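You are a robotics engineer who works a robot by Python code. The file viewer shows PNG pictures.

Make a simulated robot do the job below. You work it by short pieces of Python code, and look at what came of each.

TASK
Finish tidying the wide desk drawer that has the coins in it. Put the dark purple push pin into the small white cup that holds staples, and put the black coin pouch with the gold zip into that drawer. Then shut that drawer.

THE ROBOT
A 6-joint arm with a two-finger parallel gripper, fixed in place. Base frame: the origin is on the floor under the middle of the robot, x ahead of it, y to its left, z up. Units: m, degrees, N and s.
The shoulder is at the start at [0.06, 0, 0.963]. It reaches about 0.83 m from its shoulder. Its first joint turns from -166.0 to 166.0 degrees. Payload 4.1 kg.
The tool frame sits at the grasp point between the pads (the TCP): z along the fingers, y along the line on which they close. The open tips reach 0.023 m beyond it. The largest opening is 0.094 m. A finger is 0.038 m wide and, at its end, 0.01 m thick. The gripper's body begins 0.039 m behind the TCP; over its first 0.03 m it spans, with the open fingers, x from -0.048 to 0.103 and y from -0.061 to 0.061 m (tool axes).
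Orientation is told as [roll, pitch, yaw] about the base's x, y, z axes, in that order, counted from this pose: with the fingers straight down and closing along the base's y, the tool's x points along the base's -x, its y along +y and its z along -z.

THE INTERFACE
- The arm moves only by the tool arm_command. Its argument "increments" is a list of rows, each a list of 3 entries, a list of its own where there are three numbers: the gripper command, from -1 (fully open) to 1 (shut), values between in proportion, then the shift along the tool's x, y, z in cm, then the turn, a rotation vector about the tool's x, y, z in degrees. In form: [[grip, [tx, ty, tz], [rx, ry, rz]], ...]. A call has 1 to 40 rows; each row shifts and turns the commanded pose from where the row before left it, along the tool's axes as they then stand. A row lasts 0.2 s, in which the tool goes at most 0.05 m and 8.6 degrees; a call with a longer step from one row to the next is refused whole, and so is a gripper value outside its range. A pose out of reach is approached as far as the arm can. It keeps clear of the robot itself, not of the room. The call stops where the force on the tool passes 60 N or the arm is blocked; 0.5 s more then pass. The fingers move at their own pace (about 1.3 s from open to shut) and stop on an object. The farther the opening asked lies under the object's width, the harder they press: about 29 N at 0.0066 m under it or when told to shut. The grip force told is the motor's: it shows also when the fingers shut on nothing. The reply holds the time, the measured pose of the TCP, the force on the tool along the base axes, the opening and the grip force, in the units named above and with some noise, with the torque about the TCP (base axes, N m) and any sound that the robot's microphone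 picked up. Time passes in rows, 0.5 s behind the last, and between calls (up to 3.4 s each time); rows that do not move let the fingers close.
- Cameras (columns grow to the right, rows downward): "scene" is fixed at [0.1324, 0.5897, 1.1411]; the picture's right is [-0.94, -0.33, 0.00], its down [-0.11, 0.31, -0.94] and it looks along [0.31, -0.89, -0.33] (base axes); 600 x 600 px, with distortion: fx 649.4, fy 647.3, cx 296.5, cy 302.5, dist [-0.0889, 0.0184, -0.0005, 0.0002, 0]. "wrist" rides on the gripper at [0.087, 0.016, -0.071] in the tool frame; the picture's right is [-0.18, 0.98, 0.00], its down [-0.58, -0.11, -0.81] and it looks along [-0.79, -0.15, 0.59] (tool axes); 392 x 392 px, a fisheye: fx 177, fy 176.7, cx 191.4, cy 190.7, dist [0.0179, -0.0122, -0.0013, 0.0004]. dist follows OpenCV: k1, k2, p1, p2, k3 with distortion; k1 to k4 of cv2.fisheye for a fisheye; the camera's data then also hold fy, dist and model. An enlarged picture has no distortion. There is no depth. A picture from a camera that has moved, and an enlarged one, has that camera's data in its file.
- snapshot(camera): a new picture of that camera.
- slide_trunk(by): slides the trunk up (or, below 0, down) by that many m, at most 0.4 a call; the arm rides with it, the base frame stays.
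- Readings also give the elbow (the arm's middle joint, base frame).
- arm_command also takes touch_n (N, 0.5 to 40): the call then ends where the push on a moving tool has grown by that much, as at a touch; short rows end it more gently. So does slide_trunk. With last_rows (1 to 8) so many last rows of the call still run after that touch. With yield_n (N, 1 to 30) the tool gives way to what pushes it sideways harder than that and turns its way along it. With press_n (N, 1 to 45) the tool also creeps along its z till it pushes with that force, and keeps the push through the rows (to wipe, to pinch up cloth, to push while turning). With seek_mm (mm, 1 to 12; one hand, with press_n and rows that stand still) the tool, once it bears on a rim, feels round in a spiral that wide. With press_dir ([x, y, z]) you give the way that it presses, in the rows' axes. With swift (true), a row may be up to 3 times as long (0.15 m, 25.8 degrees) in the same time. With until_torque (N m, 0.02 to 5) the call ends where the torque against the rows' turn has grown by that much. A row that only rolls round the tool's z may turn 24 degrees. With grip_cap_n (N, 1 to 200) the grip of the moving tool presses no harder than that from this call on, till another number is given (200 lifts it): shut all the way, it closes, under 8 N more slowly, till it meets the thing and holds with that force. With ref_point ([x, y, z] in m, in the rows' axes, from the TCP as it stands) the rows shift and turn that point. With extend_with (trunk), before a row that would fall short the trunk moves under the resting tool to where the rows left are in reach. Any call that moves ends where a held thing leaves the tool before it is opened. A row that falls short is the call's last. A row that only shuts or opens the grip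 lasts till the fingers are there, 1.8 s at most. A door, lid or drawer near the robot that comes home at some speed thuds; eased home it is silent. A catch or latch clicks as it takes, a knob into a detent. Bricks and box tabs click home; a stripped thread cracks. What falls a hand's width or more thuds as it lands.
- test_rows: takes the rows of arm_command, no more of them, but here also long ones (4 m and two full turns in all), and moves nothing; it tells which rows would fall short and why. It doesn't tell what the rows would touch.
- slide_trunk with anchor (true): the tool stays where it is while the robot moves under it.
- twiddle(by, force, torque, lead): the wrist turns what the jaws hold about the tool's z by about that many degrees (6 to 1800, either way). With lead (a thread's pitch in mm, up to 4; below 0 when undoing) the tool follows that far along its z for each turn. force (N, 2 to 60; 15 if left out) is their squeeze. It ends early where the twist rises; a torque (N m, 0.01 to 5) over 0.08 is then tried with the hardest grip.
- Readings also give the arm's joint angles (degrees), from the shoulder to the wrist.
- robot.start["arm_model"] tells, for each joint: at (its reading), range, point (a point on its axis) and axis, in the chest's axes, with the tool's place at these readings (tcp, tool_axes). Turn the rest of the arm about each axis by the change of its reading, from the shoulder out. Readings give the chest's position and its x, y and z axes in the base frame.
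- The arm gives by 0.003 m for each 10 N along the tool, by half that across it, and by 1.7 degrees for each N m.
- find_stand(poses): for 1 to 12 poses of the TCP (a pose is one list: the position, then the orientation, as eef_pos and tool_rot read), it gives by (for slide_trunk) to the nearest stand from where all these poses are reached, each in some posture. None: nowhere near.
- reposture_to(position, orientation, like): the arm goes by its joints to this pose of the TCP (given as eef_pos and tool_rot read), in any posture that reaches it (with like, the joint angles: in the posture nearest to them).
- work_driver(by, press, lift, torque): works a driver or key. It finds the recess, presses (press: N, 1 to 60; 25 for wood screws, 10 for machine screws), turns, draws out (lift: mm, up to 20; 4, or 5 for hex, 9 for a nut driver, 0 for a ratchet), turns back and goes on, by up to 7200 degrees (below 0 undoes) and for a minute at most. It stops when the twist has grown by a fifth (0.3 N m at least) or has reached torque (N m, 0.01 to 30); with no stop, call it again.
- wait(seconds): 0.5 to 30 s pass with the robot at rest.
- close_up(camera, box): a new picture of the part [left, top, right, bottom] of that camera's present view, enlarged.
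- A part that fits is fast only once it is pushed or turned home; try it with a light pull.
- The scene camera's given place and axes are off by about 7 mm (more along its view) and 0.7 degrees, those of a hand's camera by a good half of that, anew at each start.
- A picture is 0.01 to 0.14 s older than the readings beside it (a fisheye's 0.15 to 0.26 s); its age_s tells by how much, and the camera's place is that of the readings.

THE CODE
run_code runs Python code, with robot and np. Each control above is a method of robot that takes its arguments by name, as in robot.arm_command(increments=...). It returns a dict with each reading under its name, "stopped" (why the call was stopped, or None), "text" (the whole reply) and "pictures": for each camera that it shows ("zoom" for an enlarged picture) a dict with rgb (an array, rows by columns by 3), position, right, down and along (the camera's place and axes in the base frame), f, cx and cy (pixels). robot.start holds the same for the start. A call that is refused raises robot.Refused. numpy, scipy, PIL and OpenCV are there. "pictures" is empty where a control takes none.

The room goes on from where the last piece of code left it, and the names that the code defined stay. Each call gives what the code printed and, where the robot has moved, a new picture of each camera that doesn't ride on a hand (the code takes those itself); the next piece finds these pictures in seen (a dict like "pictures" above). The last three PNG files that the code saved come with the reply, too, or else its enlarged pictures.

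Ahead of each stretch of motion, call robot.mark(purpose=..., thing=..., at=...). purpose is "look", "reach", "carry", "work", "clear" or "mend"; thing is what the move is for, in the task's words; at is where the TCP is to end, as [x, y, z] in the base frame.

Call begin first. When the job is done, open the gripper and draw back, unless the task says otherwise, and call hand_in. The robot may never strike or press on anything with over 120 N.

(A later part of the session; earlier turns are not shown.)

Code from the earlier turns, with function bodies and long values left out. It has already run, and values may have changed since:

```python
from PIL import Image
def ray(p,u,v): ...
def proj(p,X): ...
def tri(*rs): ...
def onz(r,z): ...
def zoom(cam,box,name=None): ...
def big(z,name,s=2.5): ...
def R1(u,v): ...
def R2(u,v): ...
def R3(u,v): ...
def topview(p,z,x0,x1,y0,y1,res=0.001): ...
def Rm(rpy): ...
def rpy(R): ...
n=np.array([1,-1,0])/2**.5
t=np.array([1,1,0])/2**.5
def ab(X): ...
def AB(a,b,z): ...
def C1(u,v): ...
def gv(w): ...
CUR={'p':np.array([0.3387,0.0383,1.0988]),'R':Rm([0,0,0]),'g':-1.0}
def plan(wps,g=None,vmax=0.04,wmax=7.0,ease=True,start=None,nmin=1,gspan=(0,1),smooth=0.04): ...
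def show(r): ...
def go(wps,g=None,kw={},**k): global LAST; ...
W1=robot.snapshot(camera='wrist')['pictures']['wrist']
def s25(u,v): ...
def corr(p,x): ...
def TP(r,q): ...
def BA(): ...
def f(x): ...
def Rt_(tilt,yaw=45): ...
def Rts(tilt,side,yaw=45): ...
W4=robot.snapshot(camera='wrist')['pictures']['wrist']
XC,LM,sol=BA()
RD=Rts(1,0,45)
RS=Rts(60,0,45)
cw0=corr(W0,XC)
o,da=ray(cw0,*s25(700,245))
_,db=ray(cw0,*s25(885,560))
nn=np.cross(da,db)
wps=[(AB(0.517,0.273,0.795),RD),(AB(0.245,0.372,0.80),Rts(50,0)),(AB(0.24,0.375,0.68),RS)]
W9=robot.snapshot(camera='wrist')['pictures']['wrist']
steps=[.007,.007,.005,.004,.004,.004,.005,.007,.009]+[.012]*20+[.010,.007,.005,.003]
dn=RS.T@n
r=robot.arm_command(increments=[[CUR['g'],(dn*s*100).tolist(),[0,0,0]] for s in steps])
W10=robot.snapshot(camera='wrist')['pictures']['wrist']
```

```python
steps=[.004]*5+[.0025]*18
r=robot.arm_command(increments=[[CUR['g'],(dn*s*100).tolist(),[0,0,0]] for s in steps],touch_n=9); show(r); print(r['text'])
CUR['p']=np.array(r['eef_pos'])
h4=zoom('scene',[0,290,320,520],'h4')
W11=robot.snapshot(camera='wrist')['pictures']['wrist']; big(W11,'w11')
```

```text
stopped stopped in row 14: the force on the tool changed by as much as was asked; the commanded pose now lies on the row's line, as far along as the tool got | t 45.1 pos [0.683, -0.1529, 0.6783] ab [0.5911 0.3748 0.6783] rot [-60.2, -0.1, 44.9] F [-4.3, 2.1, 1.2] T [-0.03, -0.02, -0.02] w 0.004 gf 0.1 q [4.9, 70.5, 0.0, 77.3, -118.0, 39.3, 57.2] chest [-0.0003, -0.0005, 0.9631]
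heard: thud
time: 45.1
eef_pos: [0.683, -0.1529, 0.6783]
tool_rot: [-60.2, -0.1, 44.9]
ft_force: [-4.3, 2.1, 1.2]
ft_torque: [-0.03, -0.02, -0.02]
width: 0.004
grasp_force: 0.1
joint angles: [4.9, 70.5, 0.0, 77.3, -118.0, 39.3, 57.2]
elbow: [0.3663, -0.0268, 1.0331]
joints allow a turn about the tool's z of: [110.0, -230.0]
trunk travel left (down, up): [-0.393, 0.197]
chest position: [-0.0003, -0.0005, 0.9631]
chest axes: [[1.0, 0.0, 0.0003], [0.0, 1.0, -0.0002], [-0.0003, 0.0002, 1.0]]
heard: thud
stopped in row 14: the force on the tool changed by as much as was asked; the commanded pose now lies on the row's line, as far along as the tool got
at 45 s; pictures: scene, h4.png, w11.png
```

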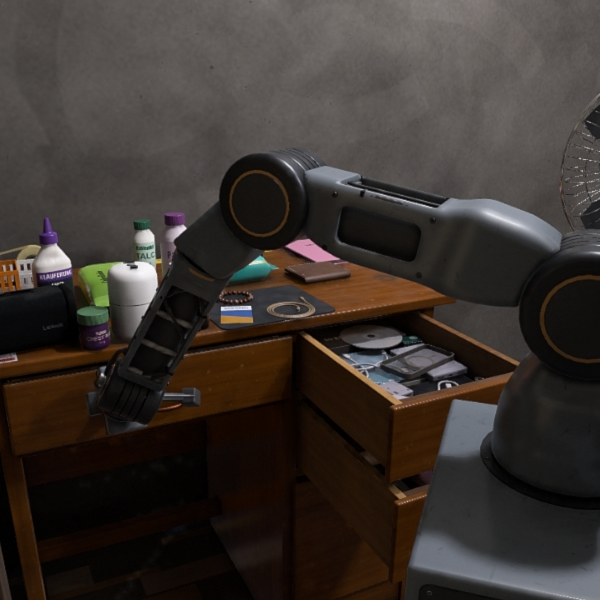

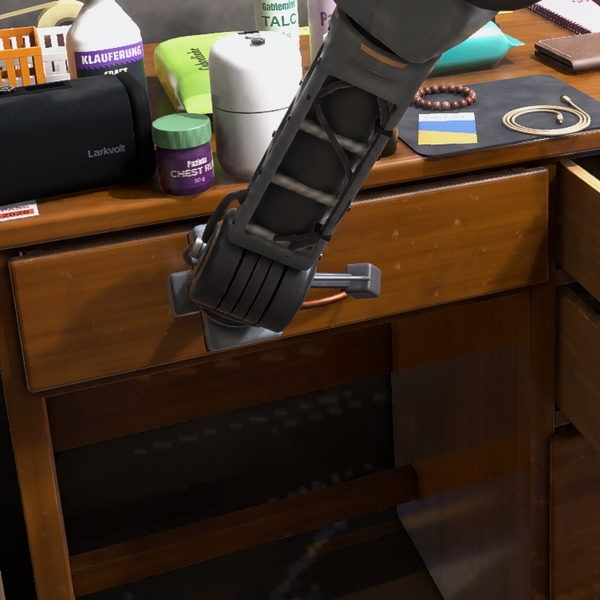

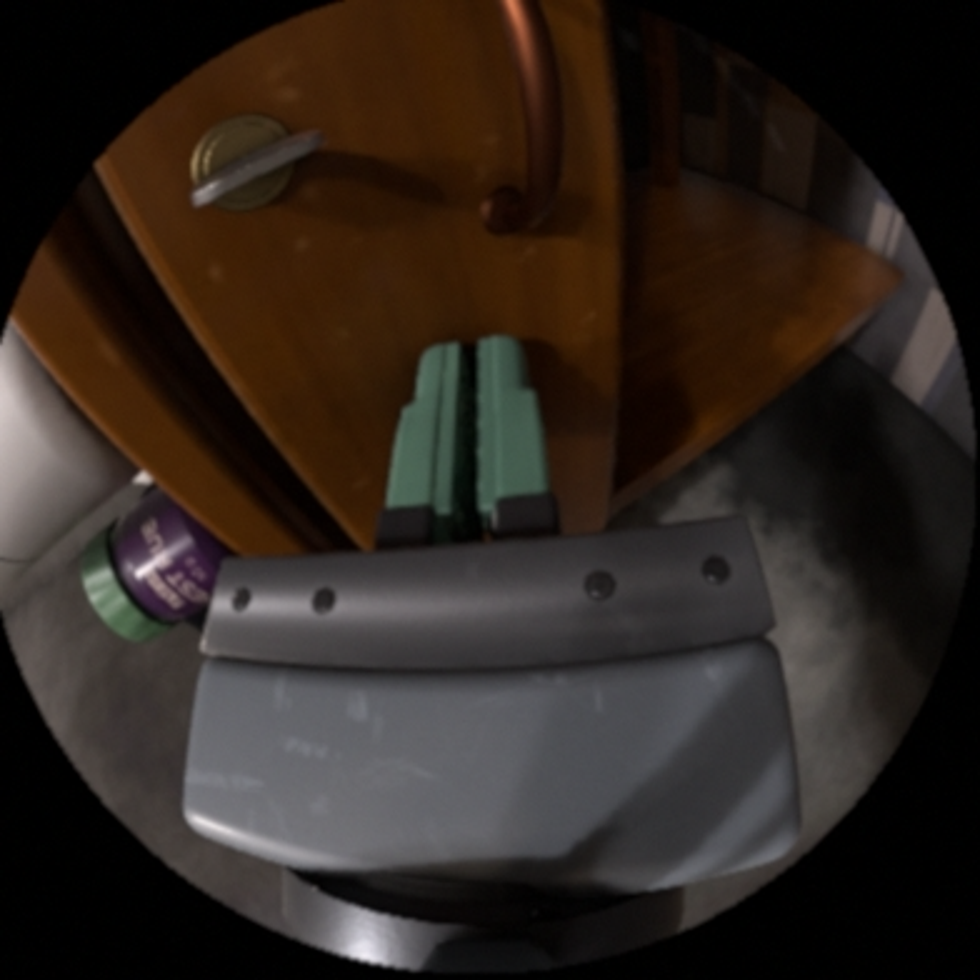

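```python
k1=zoom('scene',[0,365,100,465],'k1')
k2=zoom('scene',[235,310,335,410],'k2')
```

```text
at 45 s; pictures: k1.png, k2.png
```

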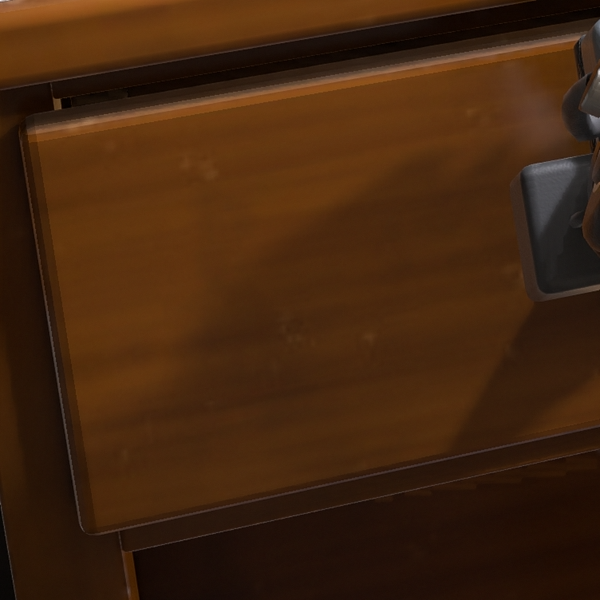

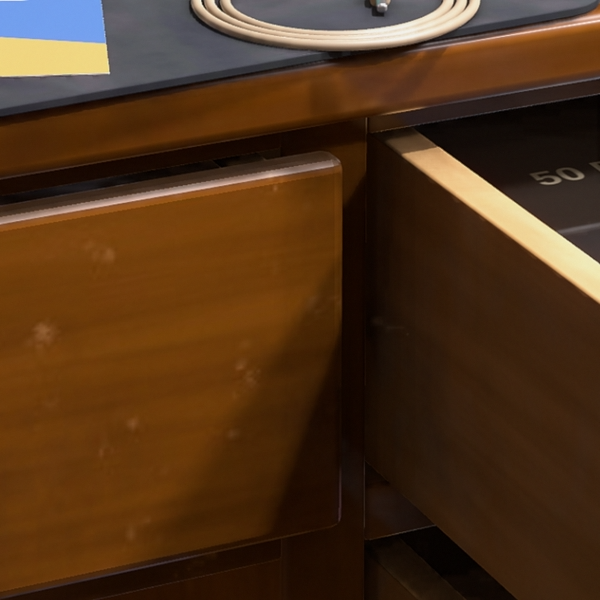

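```python
def ona(r,a):
    o,d=r; return o+d*(a-o@n)/(d@n)
def onb(r,b):
    o,d=r; return o+d*(b-o@t)/(d@t)
ck=corr(k2,XC); ck1=corr(k1,XC)
af=0.5911+0.023*np.sin(np.radians(60))+0.011*0.5
print('front face',af)
e_=ab(ona(ray(ck,200,183),af+.002)); print('front top edge',e_,'its back edge',ab(onz(ray(ck,200,171),e_[2])))
print('front bottom',ab(ona(ray(ck,200,551),af)))
print('frame edge at small drawer',[ab(onb(ray(ck,367,300),b)) for b in (0.04,0.045,0.05)], 'small drawer side',ab(onz(ray(ck,400,152),.724)),ab(onz(ray(ck,598,303),.724)))
print('leg foot',ab(onz(ray(corr(W11,XC),*s25(905,275)),0)))
print('left jamb',tri(ray(ck1,122,545),ray(corr(W11,XC),*s25(615,497))))
for z_,nm in ((k1,'k1g'),(k2,'k2g')): Image.fromarray((255*(z_['rgb']/255.)**.5).astype('u1')).resize((900,900),Image.BICUBIC).save(nm+'.png')
```

```text
front face 0.616518584287042
front top edge [0.6185 0.1055 0.7259] its back edge [0.6271 0.1018 0.7259]
front bottom [0.6165 0.1075 0.6098]
frame edge at small drawer [array([0.643 , 0.04  , 0.6676]), array([0.6327, 0.045 , 0.6725]), array([0.6225, 0.05  , 0.6775])] small drawer side [0.6203 0.0405 0.724 ] [0.4986 0.0416 0.724 ]
leg foot [0.6323 0.5268 0.    ]
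left jamb (array([ 0.8153, -0.0756,  0.5956]), [np.float64(0.0006475411413433414), np.float64(0.0006475411413434326)])
at 45 s; pictures: k1g.png, k2g.png
```

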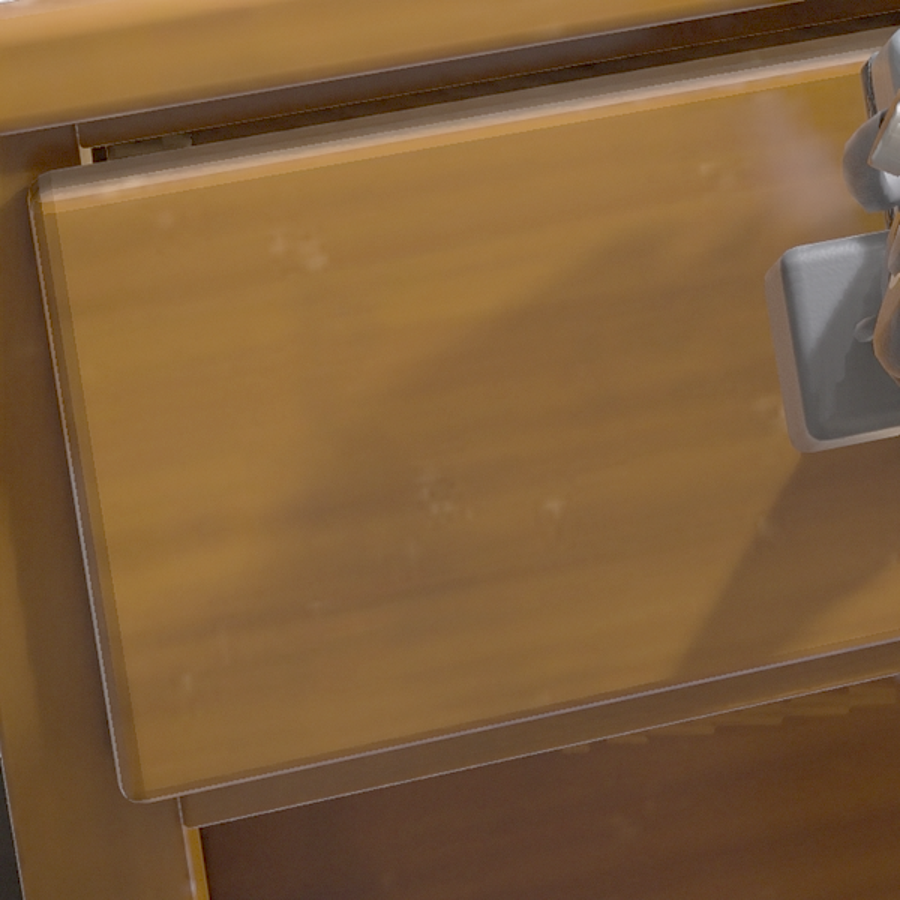

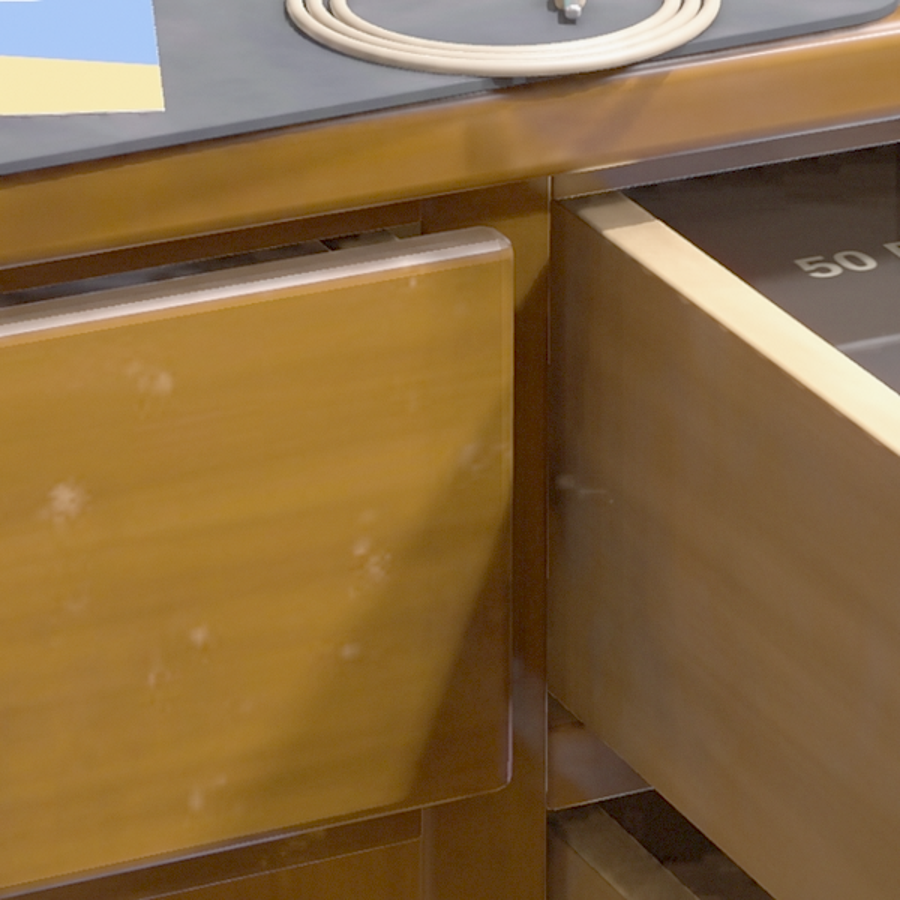

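```python
E=AB(0.44,0.375,0.77)
robot.mark(purpose='clear',thing='wide desk drawer',at=E.tolist())
r=go([(E,RS)],-1.0,vmax=0.03,gspan=(0.25,0.75),kw=dict(grip_cap_n=200))
k3=zoom('scene',[0,365,100,465],'k3')
k4=zoom('scene',[235,310,335,410],'k4')
W12=robot.snapshot(camera='wrist')['pictures']['wrist']; big(W12,'w12')
```

```text
stopped None | t 47.2 pos [0.5777, -0.0482, 0.7717] ab [0.4426 0.3744 0.7717] rot [-60.2, 0.0, 45.2] F [-0.5, -0.1, 0.8] T [-0.01, 0.01, -0.02] w 0.0941 gf 0.0 q [-8.3, 45.6, 0.0, 111.5, -112.5, 48.6, 65.6] chest [-0.0001, -0.0005, 0.9631]
cmd [ 0.5763 -0.046   0.77  ] [-60.   0.  45.] 8 rows
at 47 s; pictures: scene, k3.png, k4.png, w12.png
```

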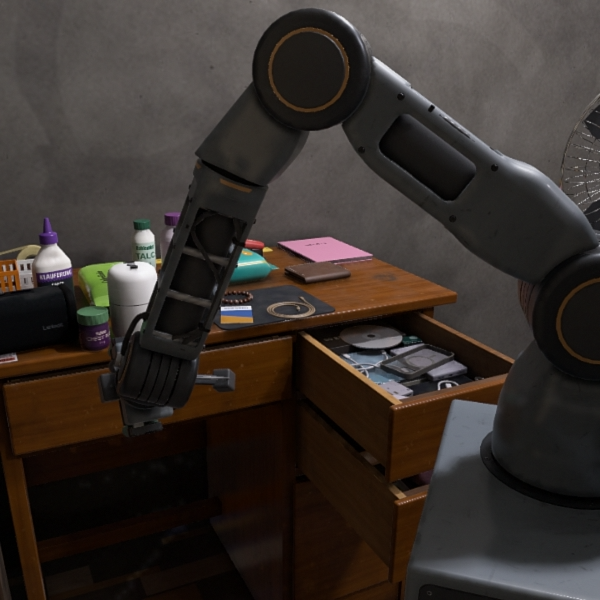

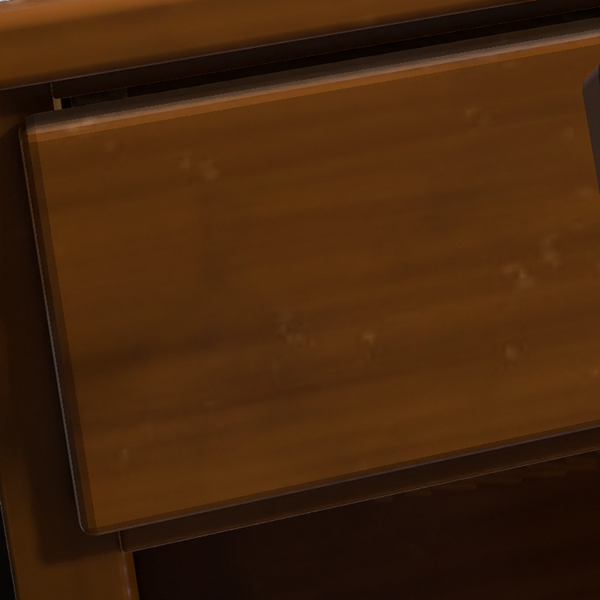

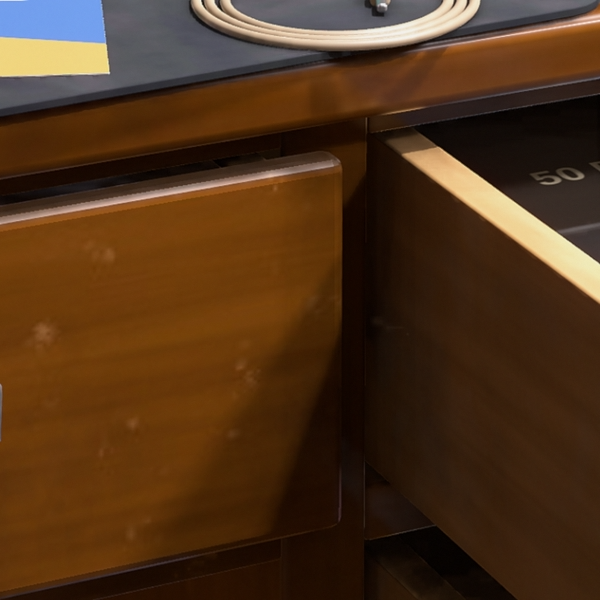

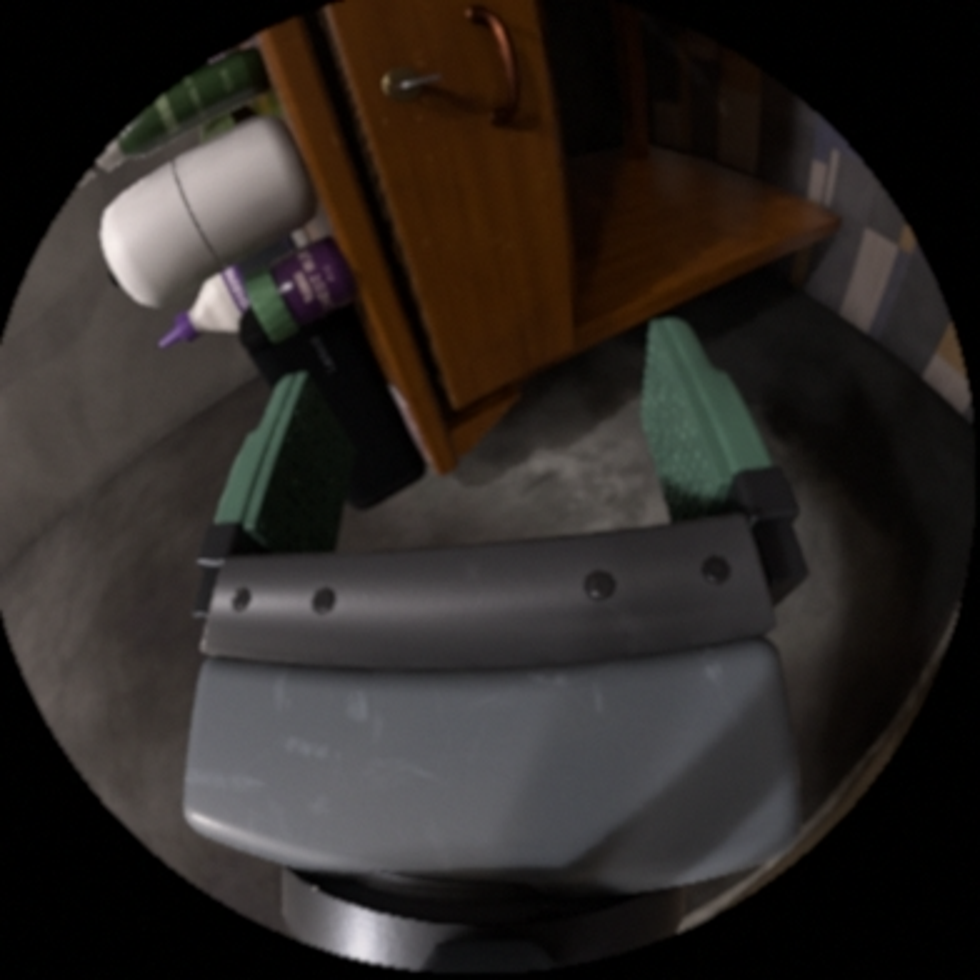

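Request:
hand_in()

```text
Handed in.
```

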